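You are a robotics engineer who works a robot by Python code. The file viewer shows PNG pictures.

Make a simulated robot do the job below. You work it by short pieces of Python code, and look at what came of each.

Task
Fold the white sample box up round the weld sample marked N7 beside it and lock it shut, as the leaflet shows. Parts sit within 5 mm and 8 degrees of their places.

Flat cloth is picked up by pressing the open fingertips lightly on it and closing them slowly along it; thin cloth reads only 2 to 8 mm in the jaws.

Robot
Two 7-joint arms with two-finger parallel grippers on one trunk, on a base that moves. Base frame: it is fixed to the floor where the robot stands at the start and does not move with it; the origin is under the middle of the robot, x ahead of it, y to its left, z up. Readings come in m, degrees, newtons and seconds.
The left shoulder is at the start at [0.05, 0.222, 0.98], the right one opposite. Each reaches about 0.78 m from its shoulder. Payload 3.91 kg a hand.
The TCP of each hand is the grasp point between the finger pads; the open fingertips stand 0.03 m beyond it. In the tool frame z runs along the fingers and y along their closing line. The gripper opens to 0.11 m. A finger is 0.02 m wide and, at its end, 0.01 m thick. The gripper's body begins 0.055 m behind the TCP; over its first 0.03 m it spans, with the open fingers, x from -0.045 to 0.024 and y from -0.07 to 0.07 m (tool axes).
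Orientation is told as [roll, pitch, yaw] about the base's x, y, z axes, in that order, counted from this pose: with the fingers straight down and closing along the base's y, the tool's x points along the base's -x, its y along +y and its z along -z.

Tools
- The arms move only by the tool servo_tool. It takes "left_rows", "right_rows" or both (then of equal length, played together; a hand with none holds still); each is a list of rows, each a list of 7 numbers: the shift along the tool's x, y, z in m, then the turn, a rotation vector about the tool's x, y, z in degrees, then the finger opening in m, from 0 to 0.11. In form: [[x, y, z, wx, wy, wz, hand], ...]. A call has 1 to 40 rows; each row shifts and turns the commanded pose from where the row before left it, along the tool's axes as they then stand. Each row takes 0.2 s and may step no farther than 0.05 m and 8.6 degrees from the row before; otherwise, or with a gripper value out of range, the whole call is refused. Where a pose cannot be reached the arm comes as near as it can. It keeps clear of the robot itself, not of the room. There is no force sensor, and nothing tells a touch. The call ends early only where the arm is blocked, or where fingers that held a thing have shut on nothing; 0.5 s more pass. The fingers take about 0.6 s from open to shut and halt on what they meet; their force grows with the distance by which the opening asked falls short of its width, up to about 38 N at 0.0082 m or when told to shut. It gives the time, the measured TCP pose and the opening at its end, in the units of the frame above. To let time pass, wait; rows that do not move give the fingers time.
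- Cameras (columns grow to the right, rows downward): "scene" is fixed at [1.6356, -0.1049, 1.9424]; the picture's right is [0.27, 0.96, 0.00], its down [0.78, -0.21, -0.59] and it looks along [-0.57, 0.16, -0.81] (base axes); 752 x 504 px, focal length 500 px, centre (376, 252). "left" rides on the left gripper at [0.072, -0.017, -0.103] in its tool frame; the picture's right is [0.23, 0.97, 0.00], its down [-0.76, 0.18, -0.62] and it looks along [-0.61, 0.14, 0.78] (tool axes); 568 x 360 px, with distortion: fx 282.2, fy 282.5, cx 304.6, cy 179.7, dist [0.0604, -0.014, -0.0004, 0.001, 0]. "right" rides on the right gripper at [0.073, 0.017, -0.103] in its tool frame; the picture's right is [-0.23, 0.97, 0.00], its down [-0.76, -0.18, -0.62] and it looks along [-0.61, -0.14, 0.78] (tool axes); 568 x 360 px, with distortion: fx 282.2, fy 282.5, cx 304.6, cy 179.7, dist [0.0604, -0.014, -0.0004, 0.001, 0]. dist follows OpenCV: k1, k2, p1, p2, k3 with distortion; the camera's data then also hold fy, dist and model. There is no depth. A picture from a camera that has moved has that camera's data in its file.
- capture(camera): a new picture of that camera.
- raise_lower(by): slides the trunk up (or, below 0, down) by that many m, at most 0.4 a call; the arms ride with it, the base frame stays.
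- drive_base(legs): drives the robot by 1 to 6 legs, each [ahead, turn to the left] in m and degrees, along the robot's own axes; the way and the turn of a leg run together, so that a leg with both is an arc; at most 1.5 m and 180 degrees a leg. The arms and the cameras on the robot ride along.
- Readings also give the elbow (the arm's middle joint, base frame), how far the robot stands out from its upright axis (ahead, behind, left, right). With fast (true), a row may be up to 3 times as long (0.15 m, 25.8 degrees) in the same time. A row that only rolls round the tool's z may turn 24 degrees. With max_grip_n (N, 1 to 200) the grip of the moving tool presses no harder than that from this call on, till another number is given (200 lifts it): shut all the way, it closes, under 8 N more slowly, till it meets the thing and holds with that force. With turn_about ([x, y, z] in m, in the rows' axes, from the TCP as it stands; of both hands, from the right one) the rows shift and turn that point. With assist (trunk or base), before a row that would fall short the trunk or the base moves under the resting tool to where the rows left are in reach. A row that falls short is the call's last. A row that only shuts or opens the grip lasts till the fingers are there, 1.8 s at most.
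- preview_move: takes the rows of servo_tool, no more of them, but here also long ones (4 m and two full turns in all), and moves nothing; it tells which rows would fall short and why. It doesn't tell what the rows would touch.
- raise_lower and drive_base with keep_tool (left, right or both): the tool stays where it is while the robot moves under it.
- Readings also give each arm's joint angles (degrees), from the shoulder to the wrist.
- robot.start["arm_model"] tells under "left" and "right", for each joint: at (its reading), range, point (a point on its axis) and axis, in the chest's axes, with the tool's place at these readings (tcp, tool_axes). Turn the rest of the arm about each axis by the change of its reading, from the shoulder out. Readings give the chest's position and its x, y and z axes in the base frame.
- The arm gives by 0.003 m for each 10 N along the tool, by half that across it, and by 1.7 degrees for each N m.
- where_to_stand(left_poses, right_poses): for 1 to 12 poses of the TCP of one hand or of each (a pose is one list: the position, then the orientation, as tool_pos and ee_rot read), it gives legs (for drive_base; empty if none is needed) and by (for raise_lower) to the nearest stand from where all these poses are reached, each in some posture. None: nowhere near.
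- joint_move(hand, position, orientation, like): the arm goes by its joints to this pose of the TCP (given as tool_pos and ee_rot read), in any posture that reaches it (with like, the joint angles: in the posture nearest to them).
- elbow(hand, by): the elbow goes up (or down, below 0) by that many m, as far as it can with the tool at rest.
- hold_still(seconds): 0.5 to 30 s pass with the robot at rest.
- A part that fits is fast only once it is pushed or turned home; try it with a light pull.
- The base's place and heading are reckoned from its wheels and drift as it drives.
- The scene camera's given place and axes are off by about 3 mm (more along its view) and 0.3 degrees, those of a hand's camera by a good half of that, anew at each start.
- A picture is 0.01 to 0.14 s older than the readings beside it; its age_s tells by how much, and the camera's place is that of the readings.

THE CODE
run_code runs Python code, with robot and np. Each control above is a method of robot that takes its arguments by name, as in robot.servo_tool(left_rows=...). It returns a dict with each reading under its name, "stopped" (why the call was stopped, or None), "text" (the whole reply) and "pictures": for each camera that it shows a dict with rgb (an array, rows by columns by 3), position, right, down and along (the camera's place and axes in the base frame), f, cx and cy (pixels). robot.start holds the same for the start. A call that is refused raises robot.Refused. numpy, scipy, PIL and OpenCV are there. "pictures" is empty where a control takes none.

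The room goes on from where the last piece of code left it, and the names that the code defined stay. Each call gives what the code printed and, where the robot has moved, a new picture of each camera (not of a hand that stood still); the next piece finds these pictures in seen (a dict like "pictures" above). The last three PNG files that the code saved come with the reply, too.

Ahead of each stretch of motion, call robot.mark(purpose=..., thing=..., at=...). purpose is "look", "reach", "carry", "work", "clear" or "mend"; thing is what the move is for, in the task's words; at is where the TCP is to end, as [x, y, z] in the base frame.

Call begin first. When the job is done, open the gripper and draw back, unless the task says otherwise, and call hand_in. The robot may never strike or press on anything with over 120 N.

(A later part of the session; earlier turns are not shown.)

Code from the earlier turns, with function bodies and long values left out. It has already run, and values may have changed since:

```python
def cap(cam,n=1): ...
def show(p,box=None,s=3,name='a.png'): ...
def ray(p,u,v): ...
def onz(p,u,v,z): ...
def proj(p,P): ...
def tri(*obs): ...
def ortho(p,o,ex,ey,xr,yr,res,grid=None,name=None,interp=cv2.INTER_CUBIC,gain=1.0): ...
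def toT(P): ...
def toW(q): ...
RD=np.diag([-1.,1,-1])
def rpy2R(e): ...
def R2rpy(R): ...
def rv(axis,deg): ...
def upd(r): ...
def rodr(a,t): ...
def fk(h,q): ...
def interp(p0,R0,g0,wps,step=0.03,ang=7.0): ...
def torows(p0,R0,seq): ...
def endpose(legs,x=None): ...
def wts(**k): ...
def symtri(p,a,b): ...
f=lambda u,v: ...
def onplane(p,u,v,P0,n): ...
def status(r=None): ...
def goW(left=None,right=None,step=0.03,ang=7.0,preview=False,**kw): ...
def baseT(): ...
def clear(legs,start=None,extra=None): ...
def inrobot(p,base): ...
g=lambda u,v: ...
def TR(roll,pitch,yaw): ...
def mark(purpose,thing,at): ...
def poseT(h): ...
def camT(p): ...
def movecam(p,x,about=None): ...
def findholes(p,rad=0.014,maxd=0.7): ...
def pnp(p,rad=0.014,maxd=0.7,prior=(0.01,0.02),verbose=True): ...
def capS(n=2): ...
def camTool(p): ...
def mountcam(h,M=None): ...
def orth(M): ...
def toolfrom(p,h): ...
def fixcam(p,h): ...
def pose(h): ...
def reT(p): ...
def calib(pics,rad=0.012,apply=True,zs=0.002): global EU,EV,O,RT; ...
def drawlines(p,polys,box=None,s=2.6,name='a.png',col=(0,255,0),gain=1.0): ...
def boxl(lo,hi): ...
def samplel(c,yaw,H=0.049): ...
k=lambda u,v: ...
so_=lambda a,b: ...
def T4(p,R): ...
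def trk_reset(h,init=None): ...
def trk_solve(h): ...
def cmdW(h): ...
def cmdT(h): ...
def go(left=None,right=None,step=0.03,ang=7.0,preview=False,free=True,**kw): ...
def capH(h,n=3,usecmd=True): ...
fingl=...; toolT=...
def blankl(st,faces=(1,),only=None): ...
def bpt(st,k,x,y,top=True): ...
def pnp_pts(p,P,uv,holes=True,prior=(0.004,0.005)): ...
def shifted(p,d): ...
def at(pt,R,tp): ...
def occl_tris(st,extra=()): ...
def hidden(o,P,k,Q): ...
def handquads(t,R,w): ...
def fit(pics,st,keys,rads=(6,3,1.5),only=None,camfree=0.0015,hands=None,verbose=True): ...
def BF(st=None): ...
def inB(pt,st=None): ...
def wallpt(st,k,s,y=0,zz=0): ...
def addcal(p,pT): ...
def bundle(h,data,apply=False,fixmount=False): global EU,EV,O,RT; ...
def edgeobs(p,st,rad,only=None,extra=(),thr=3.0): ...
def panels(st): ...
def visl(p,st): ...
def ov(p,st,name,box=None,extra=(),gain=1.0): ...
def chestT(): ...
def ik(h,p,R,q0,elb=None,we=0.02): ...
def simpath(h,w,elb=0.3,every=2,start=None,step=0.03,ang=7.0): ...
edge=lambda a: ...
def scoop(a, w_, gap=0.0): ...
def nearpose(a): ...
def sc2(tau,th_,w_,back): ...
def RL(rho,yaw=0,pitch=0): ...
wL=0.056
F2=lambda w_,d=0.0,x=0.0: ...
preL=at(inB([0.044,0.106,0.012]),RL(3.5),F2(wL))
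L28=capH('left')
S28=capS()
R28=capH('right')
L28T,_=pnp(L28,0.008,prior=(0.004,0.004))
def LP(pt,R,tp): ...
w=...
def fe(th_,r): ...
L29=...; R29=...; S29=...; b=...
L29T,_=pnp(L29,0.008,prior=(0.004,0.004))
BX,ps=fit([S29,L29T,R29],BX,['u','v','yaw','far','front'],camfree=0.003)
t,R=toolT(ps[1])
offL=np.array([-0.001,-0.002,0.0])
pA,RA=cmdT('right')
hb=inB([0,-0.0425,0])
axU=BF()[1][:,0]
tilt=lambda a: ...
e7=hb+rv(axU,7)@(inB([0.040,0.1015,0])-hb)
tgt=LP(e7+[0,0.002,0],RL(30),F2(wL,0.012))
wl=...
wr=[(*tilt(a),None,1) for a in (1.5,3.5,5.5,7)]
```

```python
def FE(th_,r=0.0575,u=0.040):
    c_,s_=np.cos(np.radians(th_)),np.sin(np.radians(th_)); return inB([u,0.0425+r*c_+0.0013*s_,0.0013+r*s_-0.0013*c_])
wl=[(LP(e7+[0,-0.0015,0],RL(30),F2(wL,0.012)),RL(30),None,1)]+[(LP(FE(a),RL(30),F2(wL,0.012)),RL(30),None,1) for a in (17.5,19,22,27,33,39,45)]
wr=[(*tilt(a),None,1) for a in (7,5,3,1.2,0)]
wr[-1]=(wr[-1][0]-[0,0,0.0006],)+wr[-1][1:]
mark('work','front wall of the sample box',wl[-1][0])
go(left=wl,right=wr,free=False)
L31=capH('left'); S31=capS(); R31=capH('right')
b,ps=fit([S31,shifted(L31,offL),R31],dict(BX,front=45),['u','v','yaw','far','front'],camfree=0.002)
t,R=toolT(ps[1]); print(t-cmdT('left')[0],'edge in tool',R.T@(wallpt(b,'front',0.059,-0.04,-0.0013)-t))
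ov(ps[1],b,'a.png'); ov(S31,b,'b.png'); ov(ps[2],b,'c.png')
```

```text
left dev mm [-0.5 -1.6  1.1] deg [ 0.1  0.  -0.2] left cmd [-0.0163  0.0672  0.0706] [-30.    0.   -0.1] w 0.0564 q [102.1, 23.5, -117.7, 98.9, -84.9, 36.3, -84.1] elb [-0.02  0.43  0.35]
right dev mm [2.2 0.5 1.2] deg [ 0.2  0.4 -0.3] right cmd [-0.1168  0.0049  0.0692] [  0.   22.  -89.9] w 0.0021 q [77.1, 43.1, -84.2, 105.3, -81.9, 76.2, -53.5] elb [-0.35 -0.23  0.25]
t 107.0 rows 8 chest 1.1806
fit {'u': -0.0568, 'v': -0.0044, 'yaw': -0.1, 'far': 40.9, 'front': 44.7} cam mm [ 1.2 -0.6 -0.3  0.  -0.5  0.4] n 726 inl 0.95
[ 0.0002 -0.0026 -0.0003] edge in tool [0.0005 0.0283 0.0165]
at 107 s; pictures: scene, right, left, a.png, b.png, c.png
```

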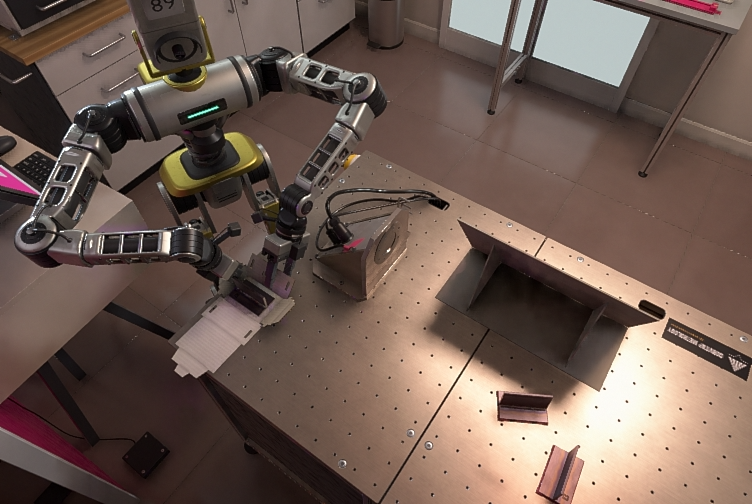

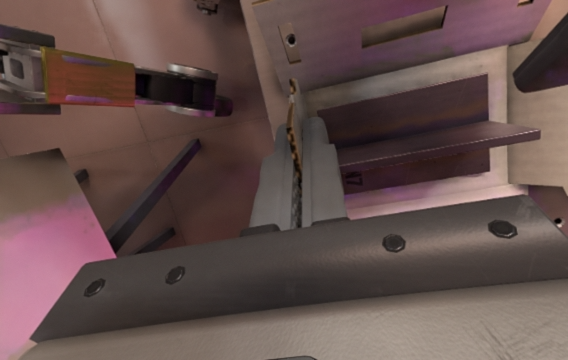

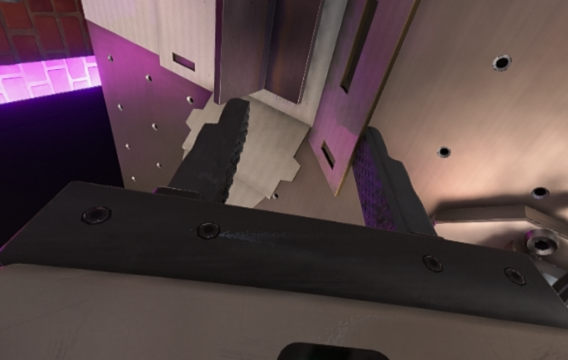

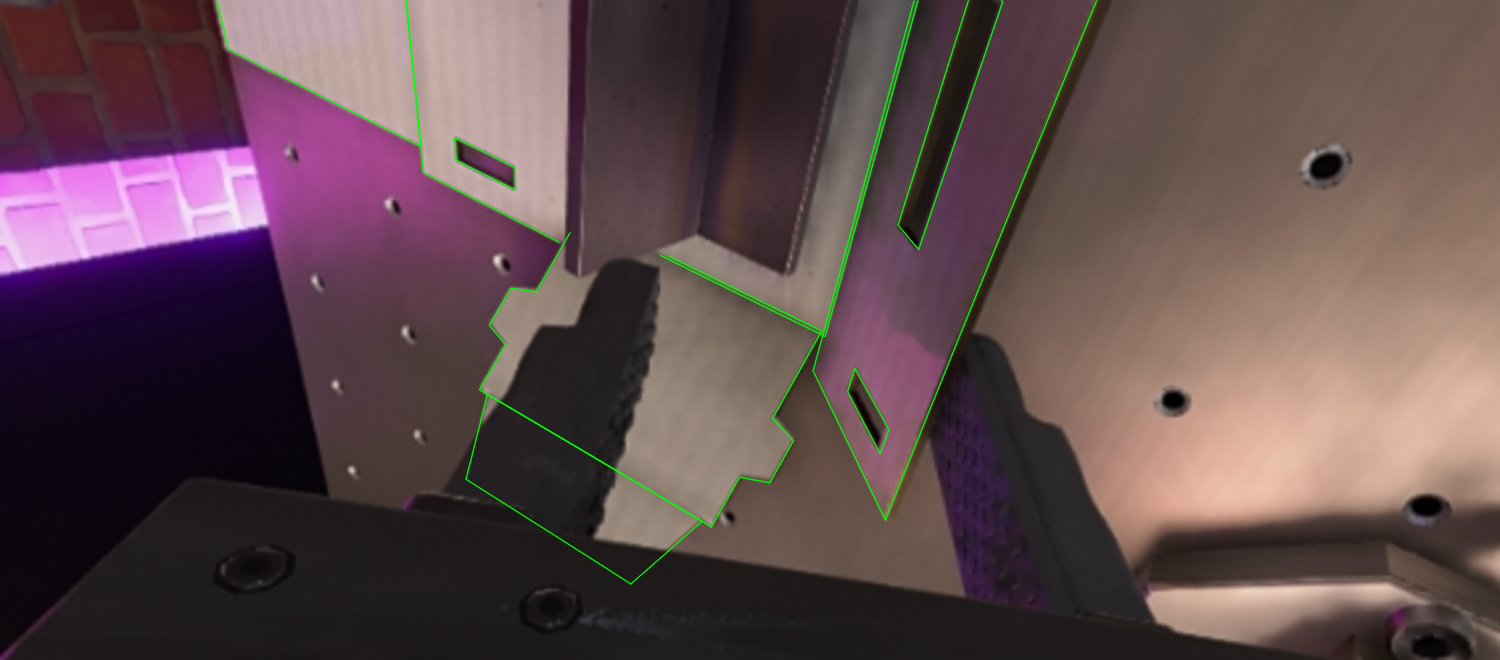

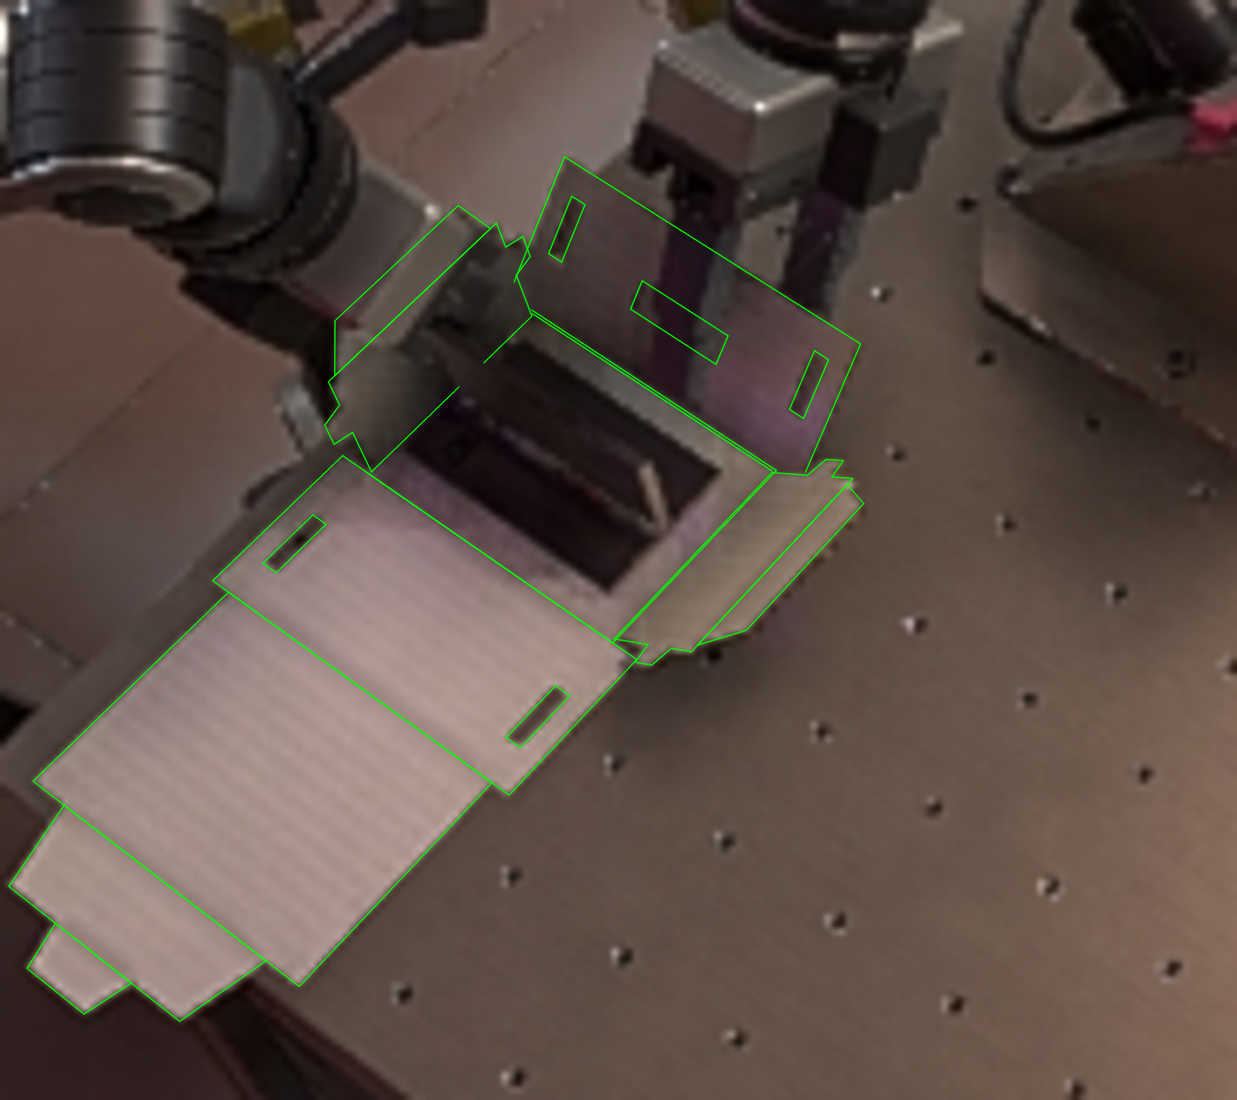

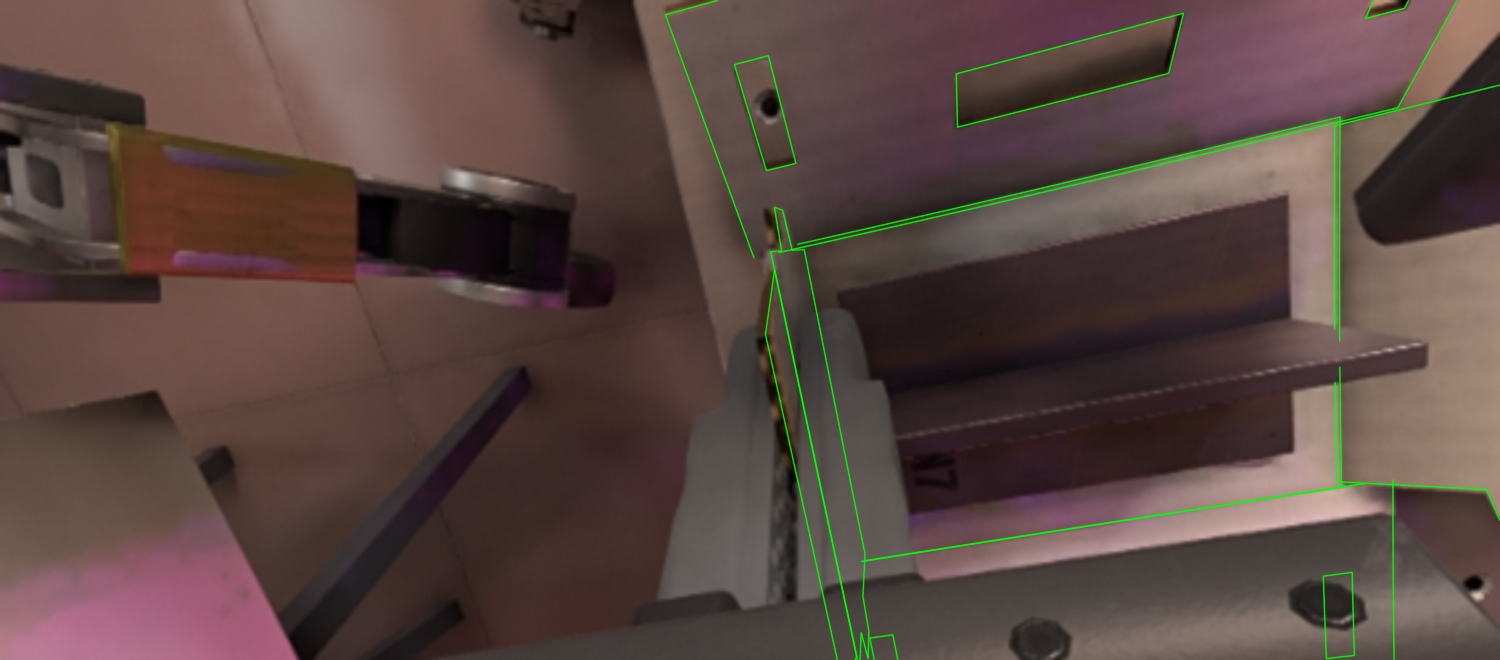

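```python
BX=b; offL=np.array([0.0,-0.0025,0.0])
wl=[(LP(FE(a,0.0585),RL(30),F2(wL,0.0135)),RL(30),None,1) for a in (52,60)]+[(LP(FE(a,0.0455),RL(30),F2(wL)),RL(30),None,1) for a in (67,73,76)]
go(left=wl,free=False)
L32=capH('left'); S32=capS(); R32=capH('right')
bh,ps=fit([S32,shifted(L32,offL),R32],dict(BX,front=76),['u','v','yaw','far','front'],camfree=0.002)
ov(ps[2],bh,'c.png',box=(230,0,400,130))
wl=[(LP(FE(a,0.047),RL(30),F2(wL)),RL(30),None,1) for a in (66,54,42)]+[(LP(inB([0.044,0.096,0.028]),RL(30),F2(wL)),RL(30),None,2)]
go(left=wl)
L33=capH('left'); S33=capS(); R33=capH('right')
b,ps=fit([S33,shifted(L33,offL),R33],dict(BX,front=33),['u','v','yaw','far','front'],camfree=0.002)
ov(ps[1],b,'a.png'); ov(S33,b,'b.png')
```

```text
left dev mm [0.9 0.3 0.4] deg [ 0.2 -0.  -0.2] left cmd [-0.0166  0.0435  0.0851] [-30.    0.   -0.1] w 0.0564 q [102.2, 20.0, -115.2, 95.1, -82.3, 38.7, -85.0] elb [-0.02  0.41  0.35]
t 108.2 rows 5 chest 1.1806
fit {'u': -0.056, 'v': -0.0038, 'yaw': -0.2, 'far': 41.1, 'front': 74.3} cam mm [0.2 1.3 0.2 0.8 0.2 0.5] n 657 inl 0.92
left dev mm [-0.8  0.6  0.1] deg [-0.1 -0.1 -0.2] left cmd [-0.0129  0.085   0.068 ] [-30.   -0.   -0.2] w 0.0561 q [101.9, 27.0, -118.0, 101.5, -86.3, 36.1, -84.7] elb [-0.01  0.44  0.35]
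t 109.6 rows 5 chest 1.1806
fit {'u': -0.0563, 'v': -0.0041, 'yaw': -0.1, 'far': 40.9, 'front': 34.3} cam mm [-0.1 -0.4  0.1  0.5 -0.2  0.5] n 732 inl 0.96
at 110 s; pictures: scene, left, c.png, a.png, b.png
```

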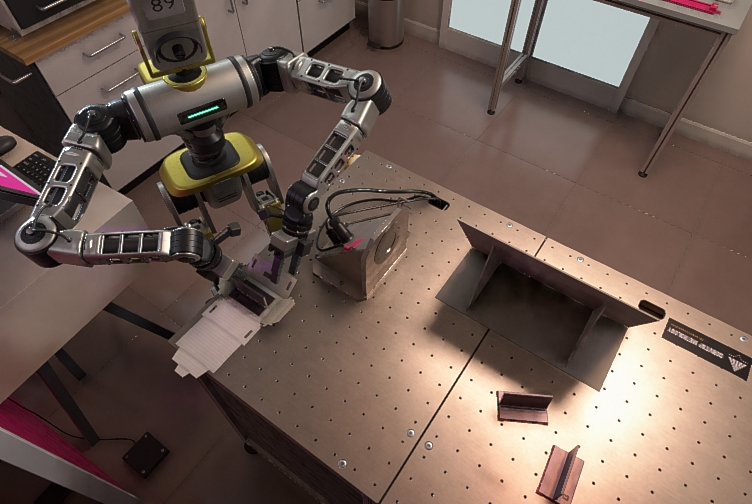

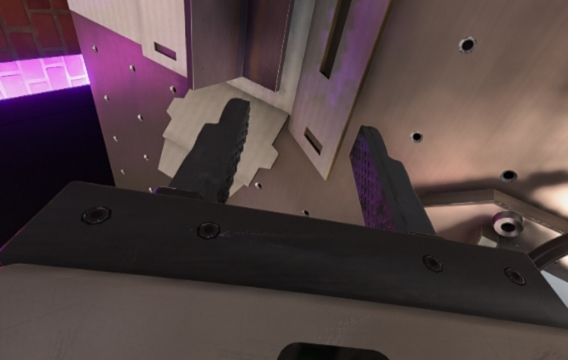

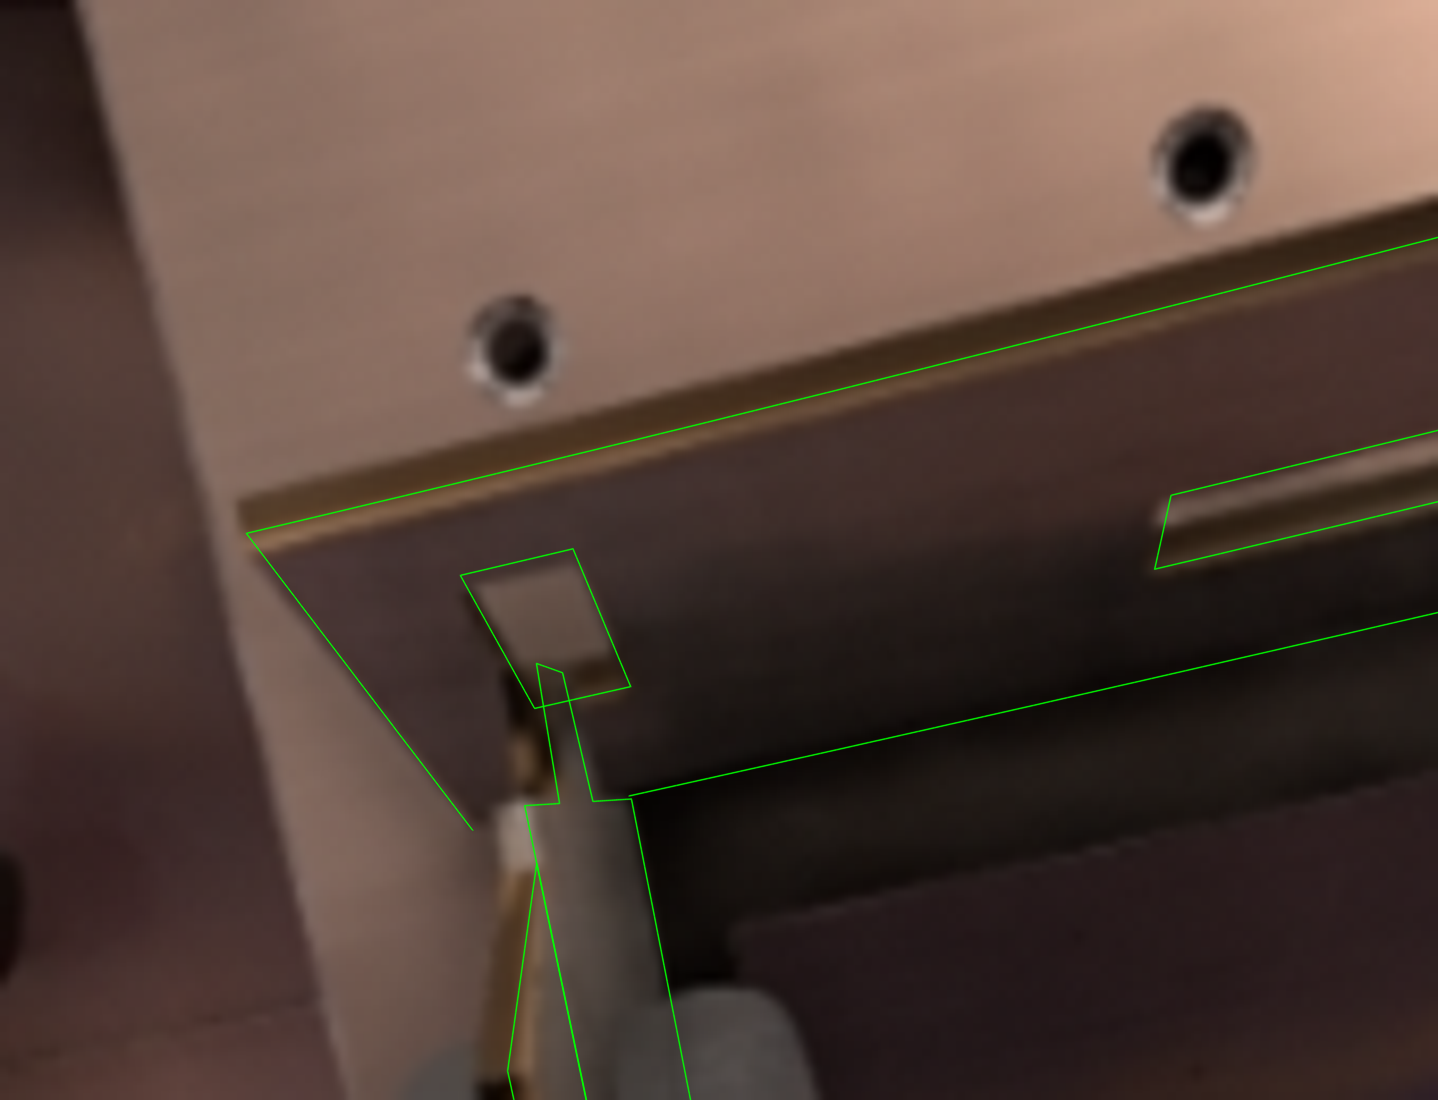

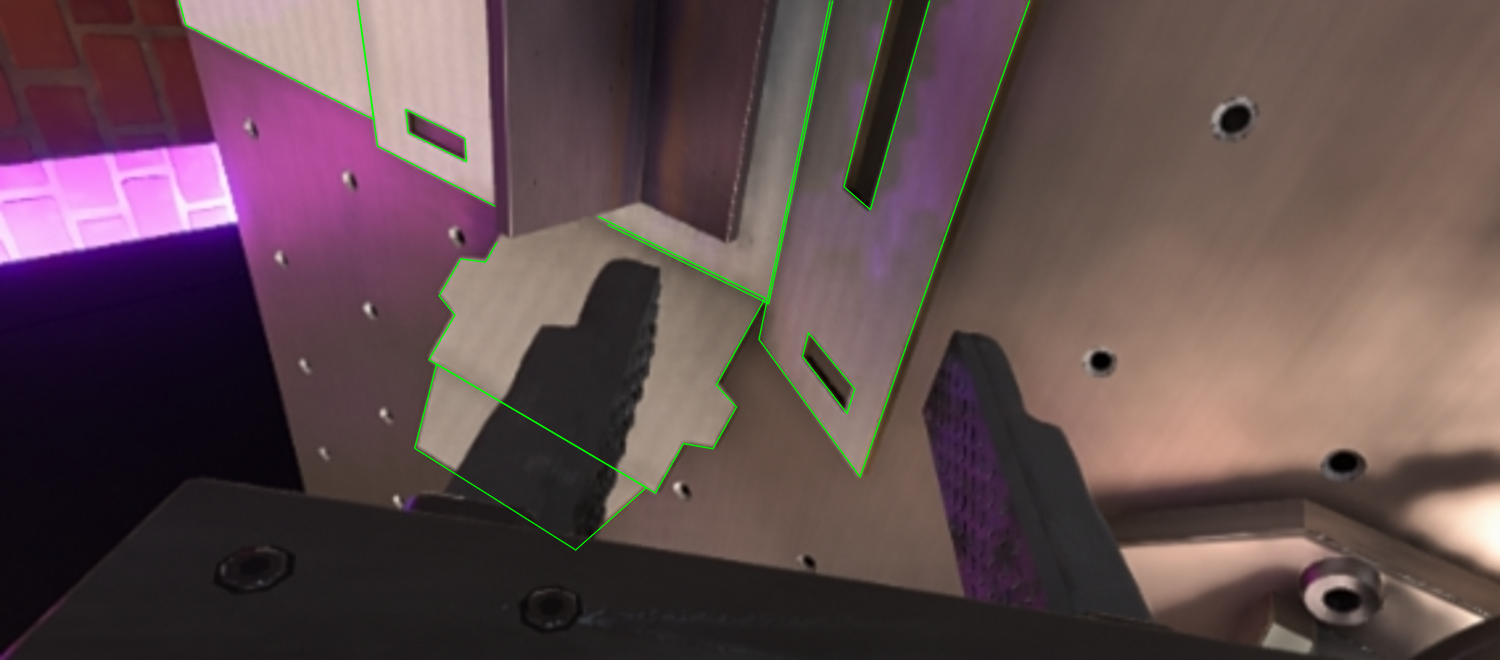

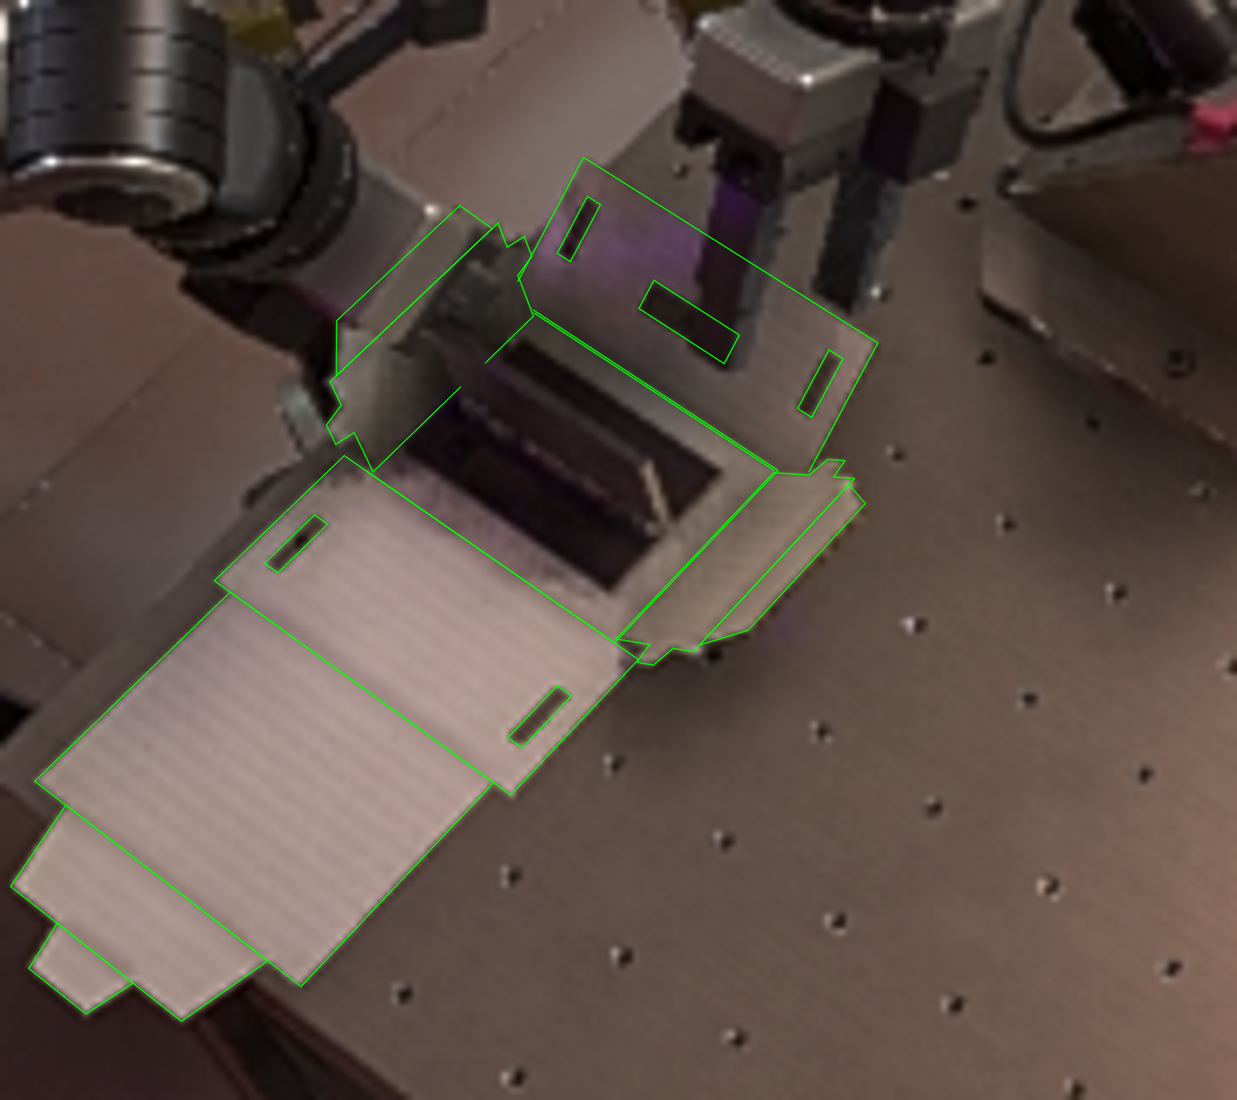

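```python
BX=b
def RL2(rho,pitch=5,yaw=-2): return rv([0,0,1],BX['yaw']+yaw)@rv([0,1,0],pitch)@rv([1,0,0],-rho)@RD
F1=lambda w_,d=0.0:[0.01,-w_/2,0.03-d]
W0=0.08
def P1(pt,rho,w_=W0,n=None,pitch=5,gw=None):
    R=RL2(rho,pitch); o=(LP(inB(pt),R,F1(w_)),R,w_ if gw is None else gw); return o if n is None else o+(n,)
wl=[P1([0.075,0.028,0.072],20,n=2),P1([0.128,0.016,0.070],15,n=2),P1([0.132,0.013,0.056],15,n=1),P1([0.128,0.013,0.042],15,n=2)]
def FarE(th_,r=0.0815):
    c_,s_=np.cos(np.radians(th_)),np.sin(np.radians(th_)); return 0.0592+r*c_+0.0013*s_,0.0013+r*s_-0.0013*c_
wl2=[P1([FarE(a)[0]-0.0012,0.013,FarE(a)[1]-0.013],15,n=1) for a in (42,47,52,57,62)]+[P1([0.088,0.015,0.060],17,n=1),P1([0.079,0.018,0.057],20,n=1),P1([0.071,0.020,0.054],23,n=1),P1([0.065,0.022,0.0525],25.5,n=1),P1([0.0615,0.022,0.0525],26.7,n=2)]
if go(left=wl+wl2,preview=True):
    mark('reach','far side wall of the sample box',wl[-1][0])
    go(left=wl)
    L34=capH('left'); S34=capS(); L34T,_=pnp(shifted(L34,offL),0.006,prior=(0.003,0.003))
    b,ps=fit([S34,L34T],BX,['u','v','yaw','far','dfar','front'],camfree=0.002); t,R=toolT(ps[1]); print(t-cmdT('left')[0])
    ov(ps[1],b,'a.png'); ov(S34,b,'b.png',extra=fingl(t,R,W0))
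```

```text
18 every row is in reach
left dev mm [0.5 1.3 0.3] deg [-0.2 -0.1  0.1] left cmd [0.0851 0.0574 0.0598] [-15.    5.   -2.1] w 0.0803 q [92.8, 10.5, -109.6, 56.4, -64.9, 64.4, -118.5] elb [-0.02  0.36  0.31]
t 111.2 rows 7 chest 1.1806
holes 13 med err 0.26 bad 2 dpos mm [1.2452 1.1561 0.956 ] drot [-0.0998  0.3765  0.0131]
fit {'u': -0.0561, 'v': -0.0042, 'yaw': -0.1, 'far': 41.3, 'dfar': 1.4, 'front': 35.0} cam mm [0.1 0.1 0.2] n 438 inl 0.96
[ 0.0007 -0.0014  0.0008]
at 111 s; pictures: scene, left, a.png, b.png
```

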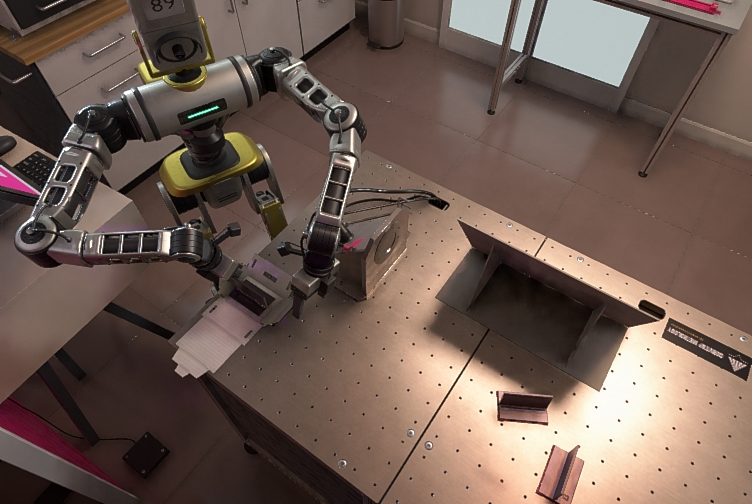

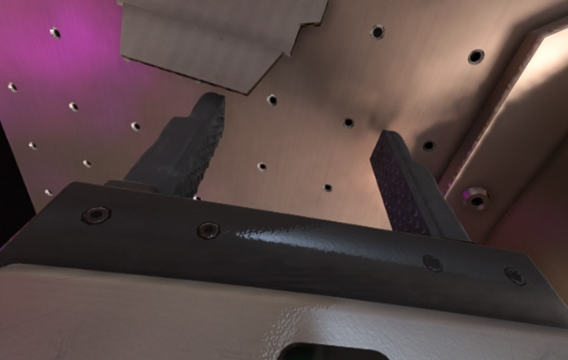

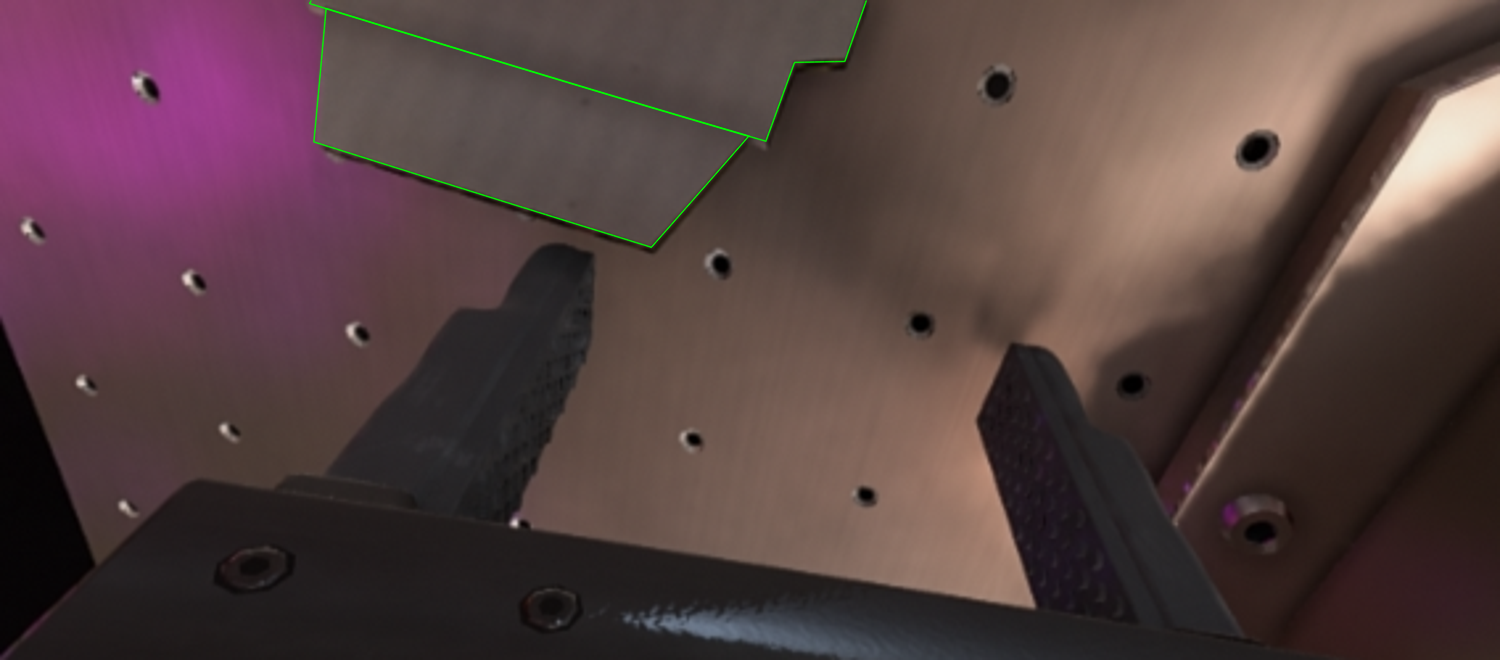

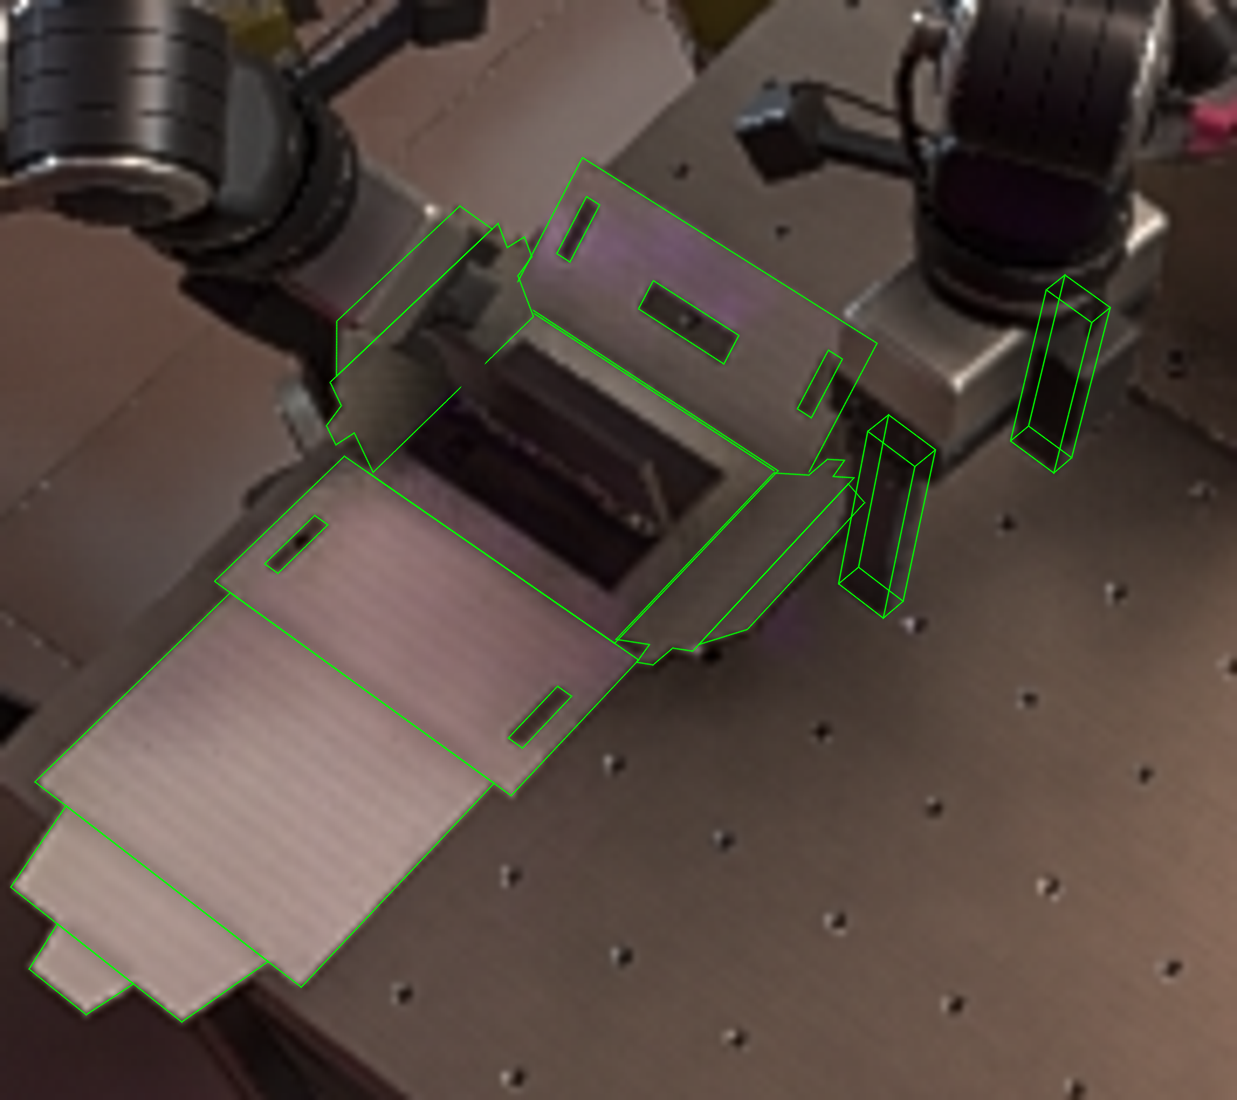

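```python
print(BX)
for w in wl2:
    print(np.round(w[0],4), np.round(R2rpy(w[1]),1), w[2:], )
import inspect
```

```text
{'u': np.float64(-0.05629560941855562), 'v': np.float64(-0.00406180915087518), 'yaw': np.float64(-0.13677063361258843), 'far': np.float64(40.902639796769236), 'dfar': np.float64(1.541250681670301), 'near': np.float64(89.25825108349095), 'dnear': 0, 'front': np.float64(34.33096485207383)}
[0.0765 0.0571 0.0596] [-15.    5.   -2.1] (0.08, 1)
[0.0716 0.0571 0.0647] [-15.    5.   -2.1] (0.08, 1)
[0.0662 0.0571 0.0694] [-15.    5.   -2.1] (0.08, 1)
[0.0605 0.0571 0.0736] [-15.    5.   -2.1] (0.08, 1)
[0.0545 0.0571 0.0773] [-15.    5.   -2.1] (0.08, 1)
[0.0449 0.0598 0.0761] [-17.    5.   -2.1] (0.08, 1)
[0.0357 0.0636 0.0706] [-20.    5.   -2.1] (0.08, 1)
[0.0276 0.0664 0.0651] [-23.    5.   -2.1] (0.08, 1)
[0.0214 0.0689 0.0614] [-25.5   5.   -2.1] (0.08, 1)
[0.0178 0.0691 0.0604] [-26.7   5.   -2.1] (0.08, 2)
at 111 s; pictures: none, as the robot has not moved
```

```python
S=capS(); L=capH('left'); Rr=capH('right')
show(S,(130,180,400,420),5,'a.png'); show(L,None,2.5,'b.png'); show(Rr,None,2.5,'c.png')
```

```text
at 111 s; pictures: a.png, b.png, c.png
```

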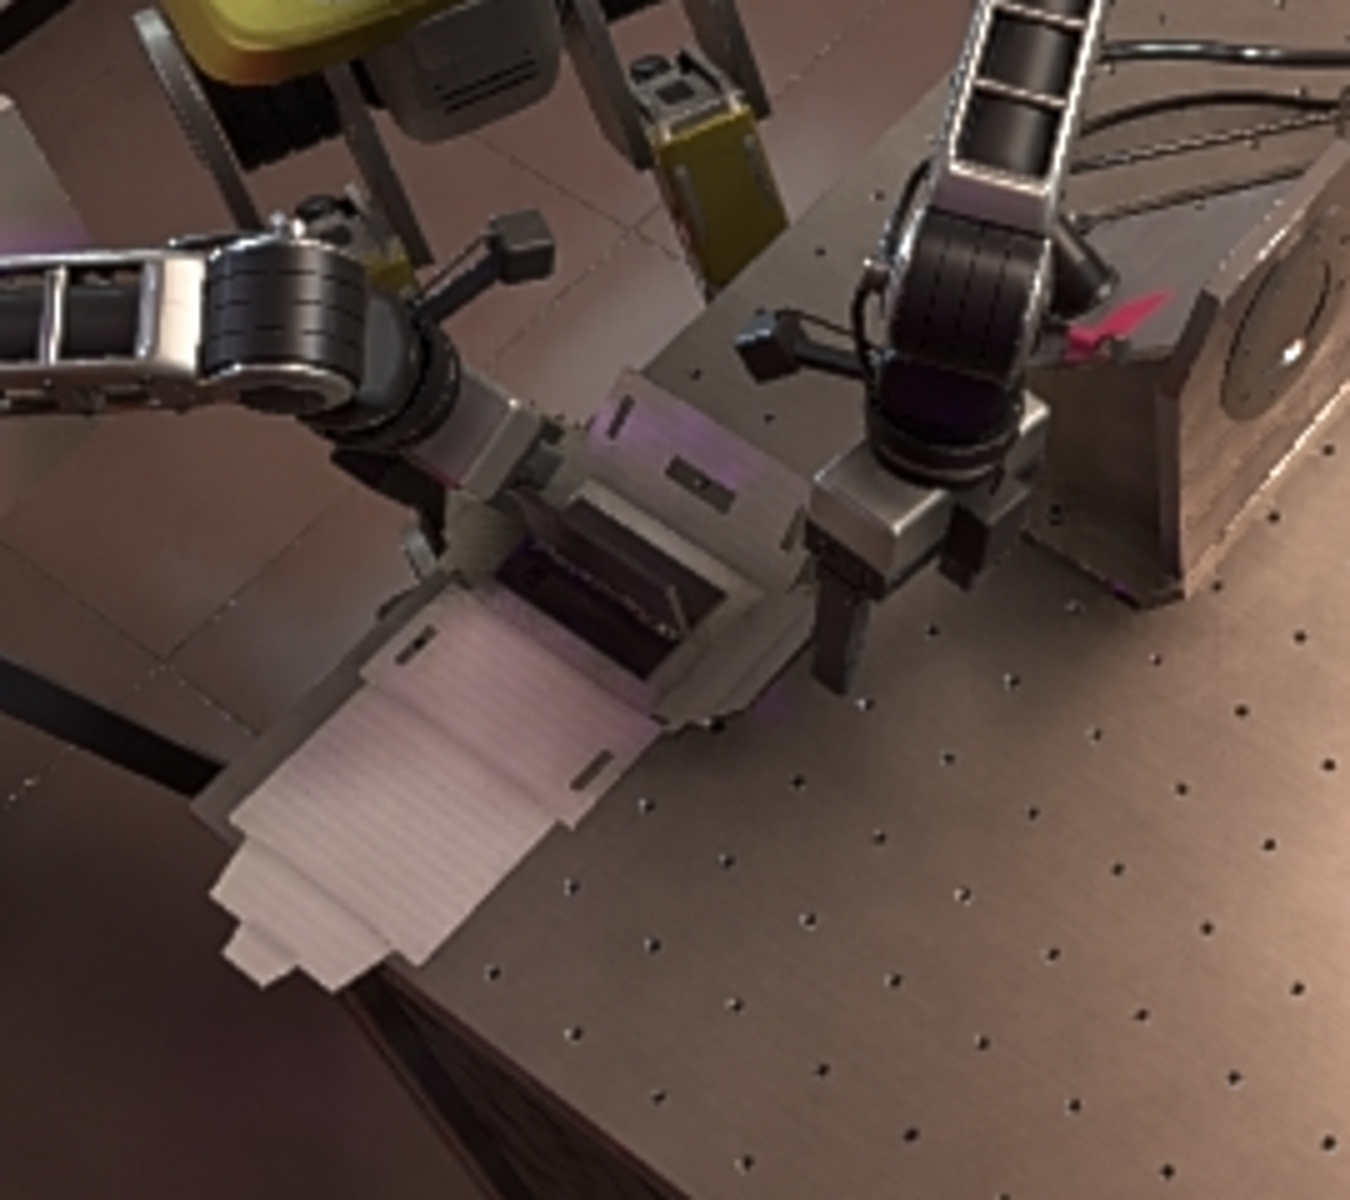

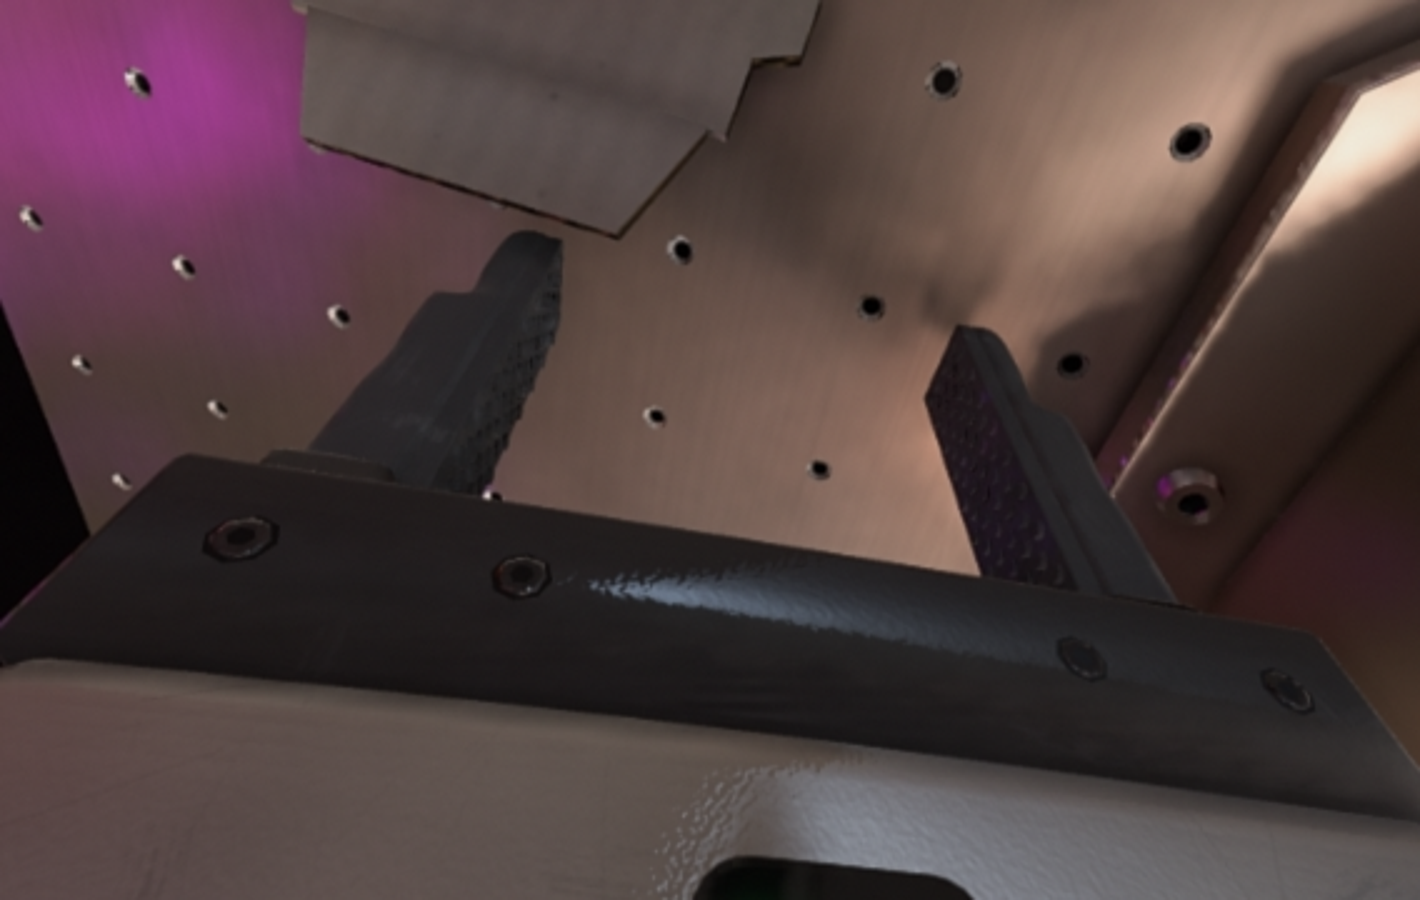

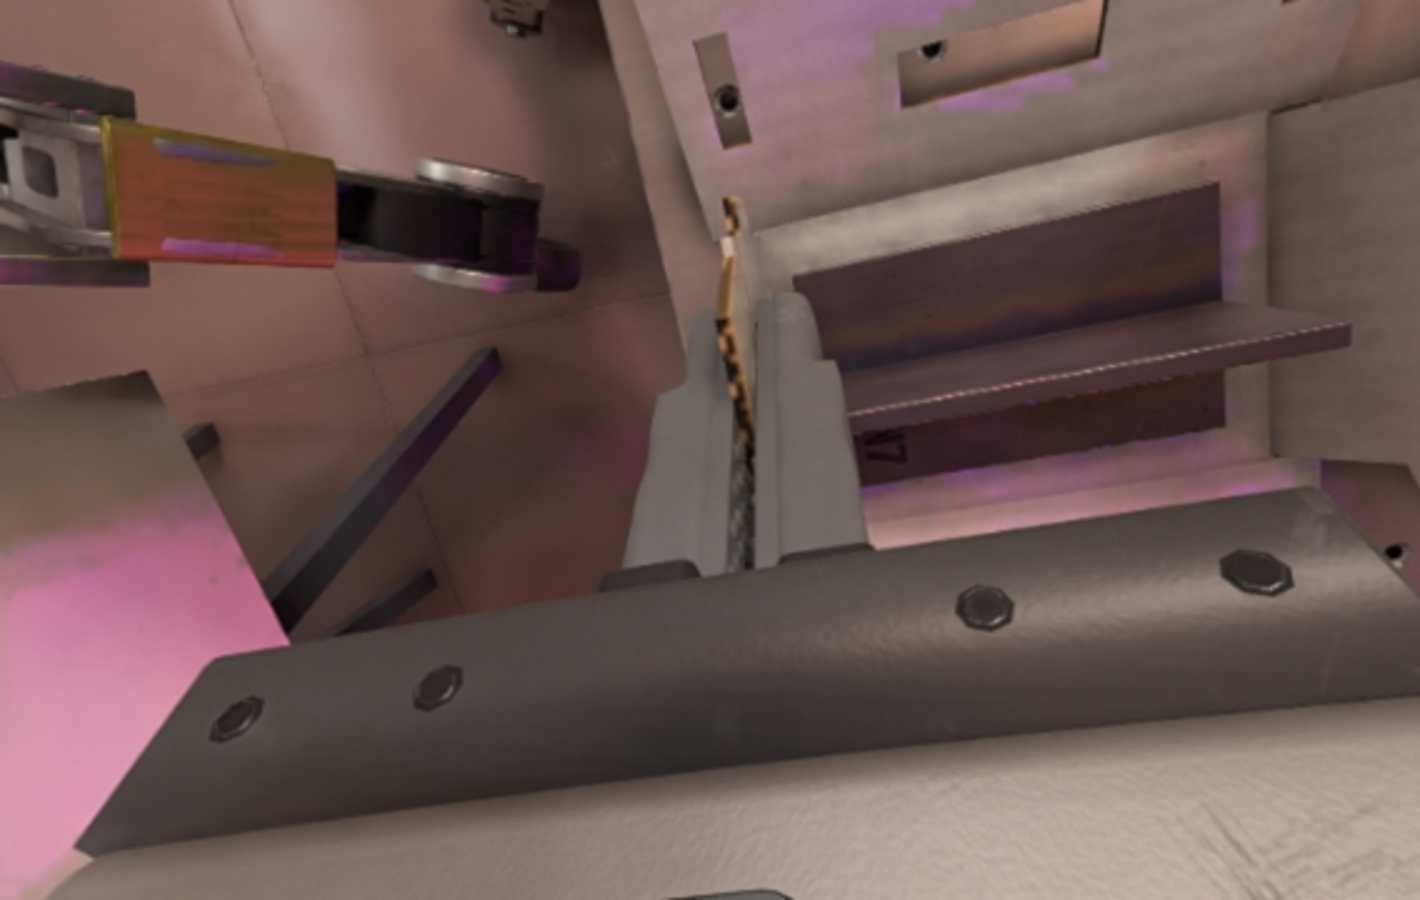

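```python
mark('work','far side wall of the sample box', wl2[-1][0])
r=go(left=wl2,free=False)
S=capS(); L=capH('left'); Rr=capH('right')
show(S,(130,180,400,420),5,'a.png'); show(L,None,2.5,'b.png'); show(Rr,None,2.5,'c.png')
```

```text
left dev mm [ 0.6 -1.3  0.8] deg [ 0.2 -0.   0.3] left cmd [0.0178 0.0691 0.0604] [-26.7   5.   -2.1] w 0.0803 q [96.7, 22.7, -113.0, 85.8, -70.3, 45.1, -103.4] elb [-0.01  0.42  0.32]
t 113.7 rows 11 chest 1.1799
at 114 s; pictures: scene, left, a.png, b.png, c.png
```

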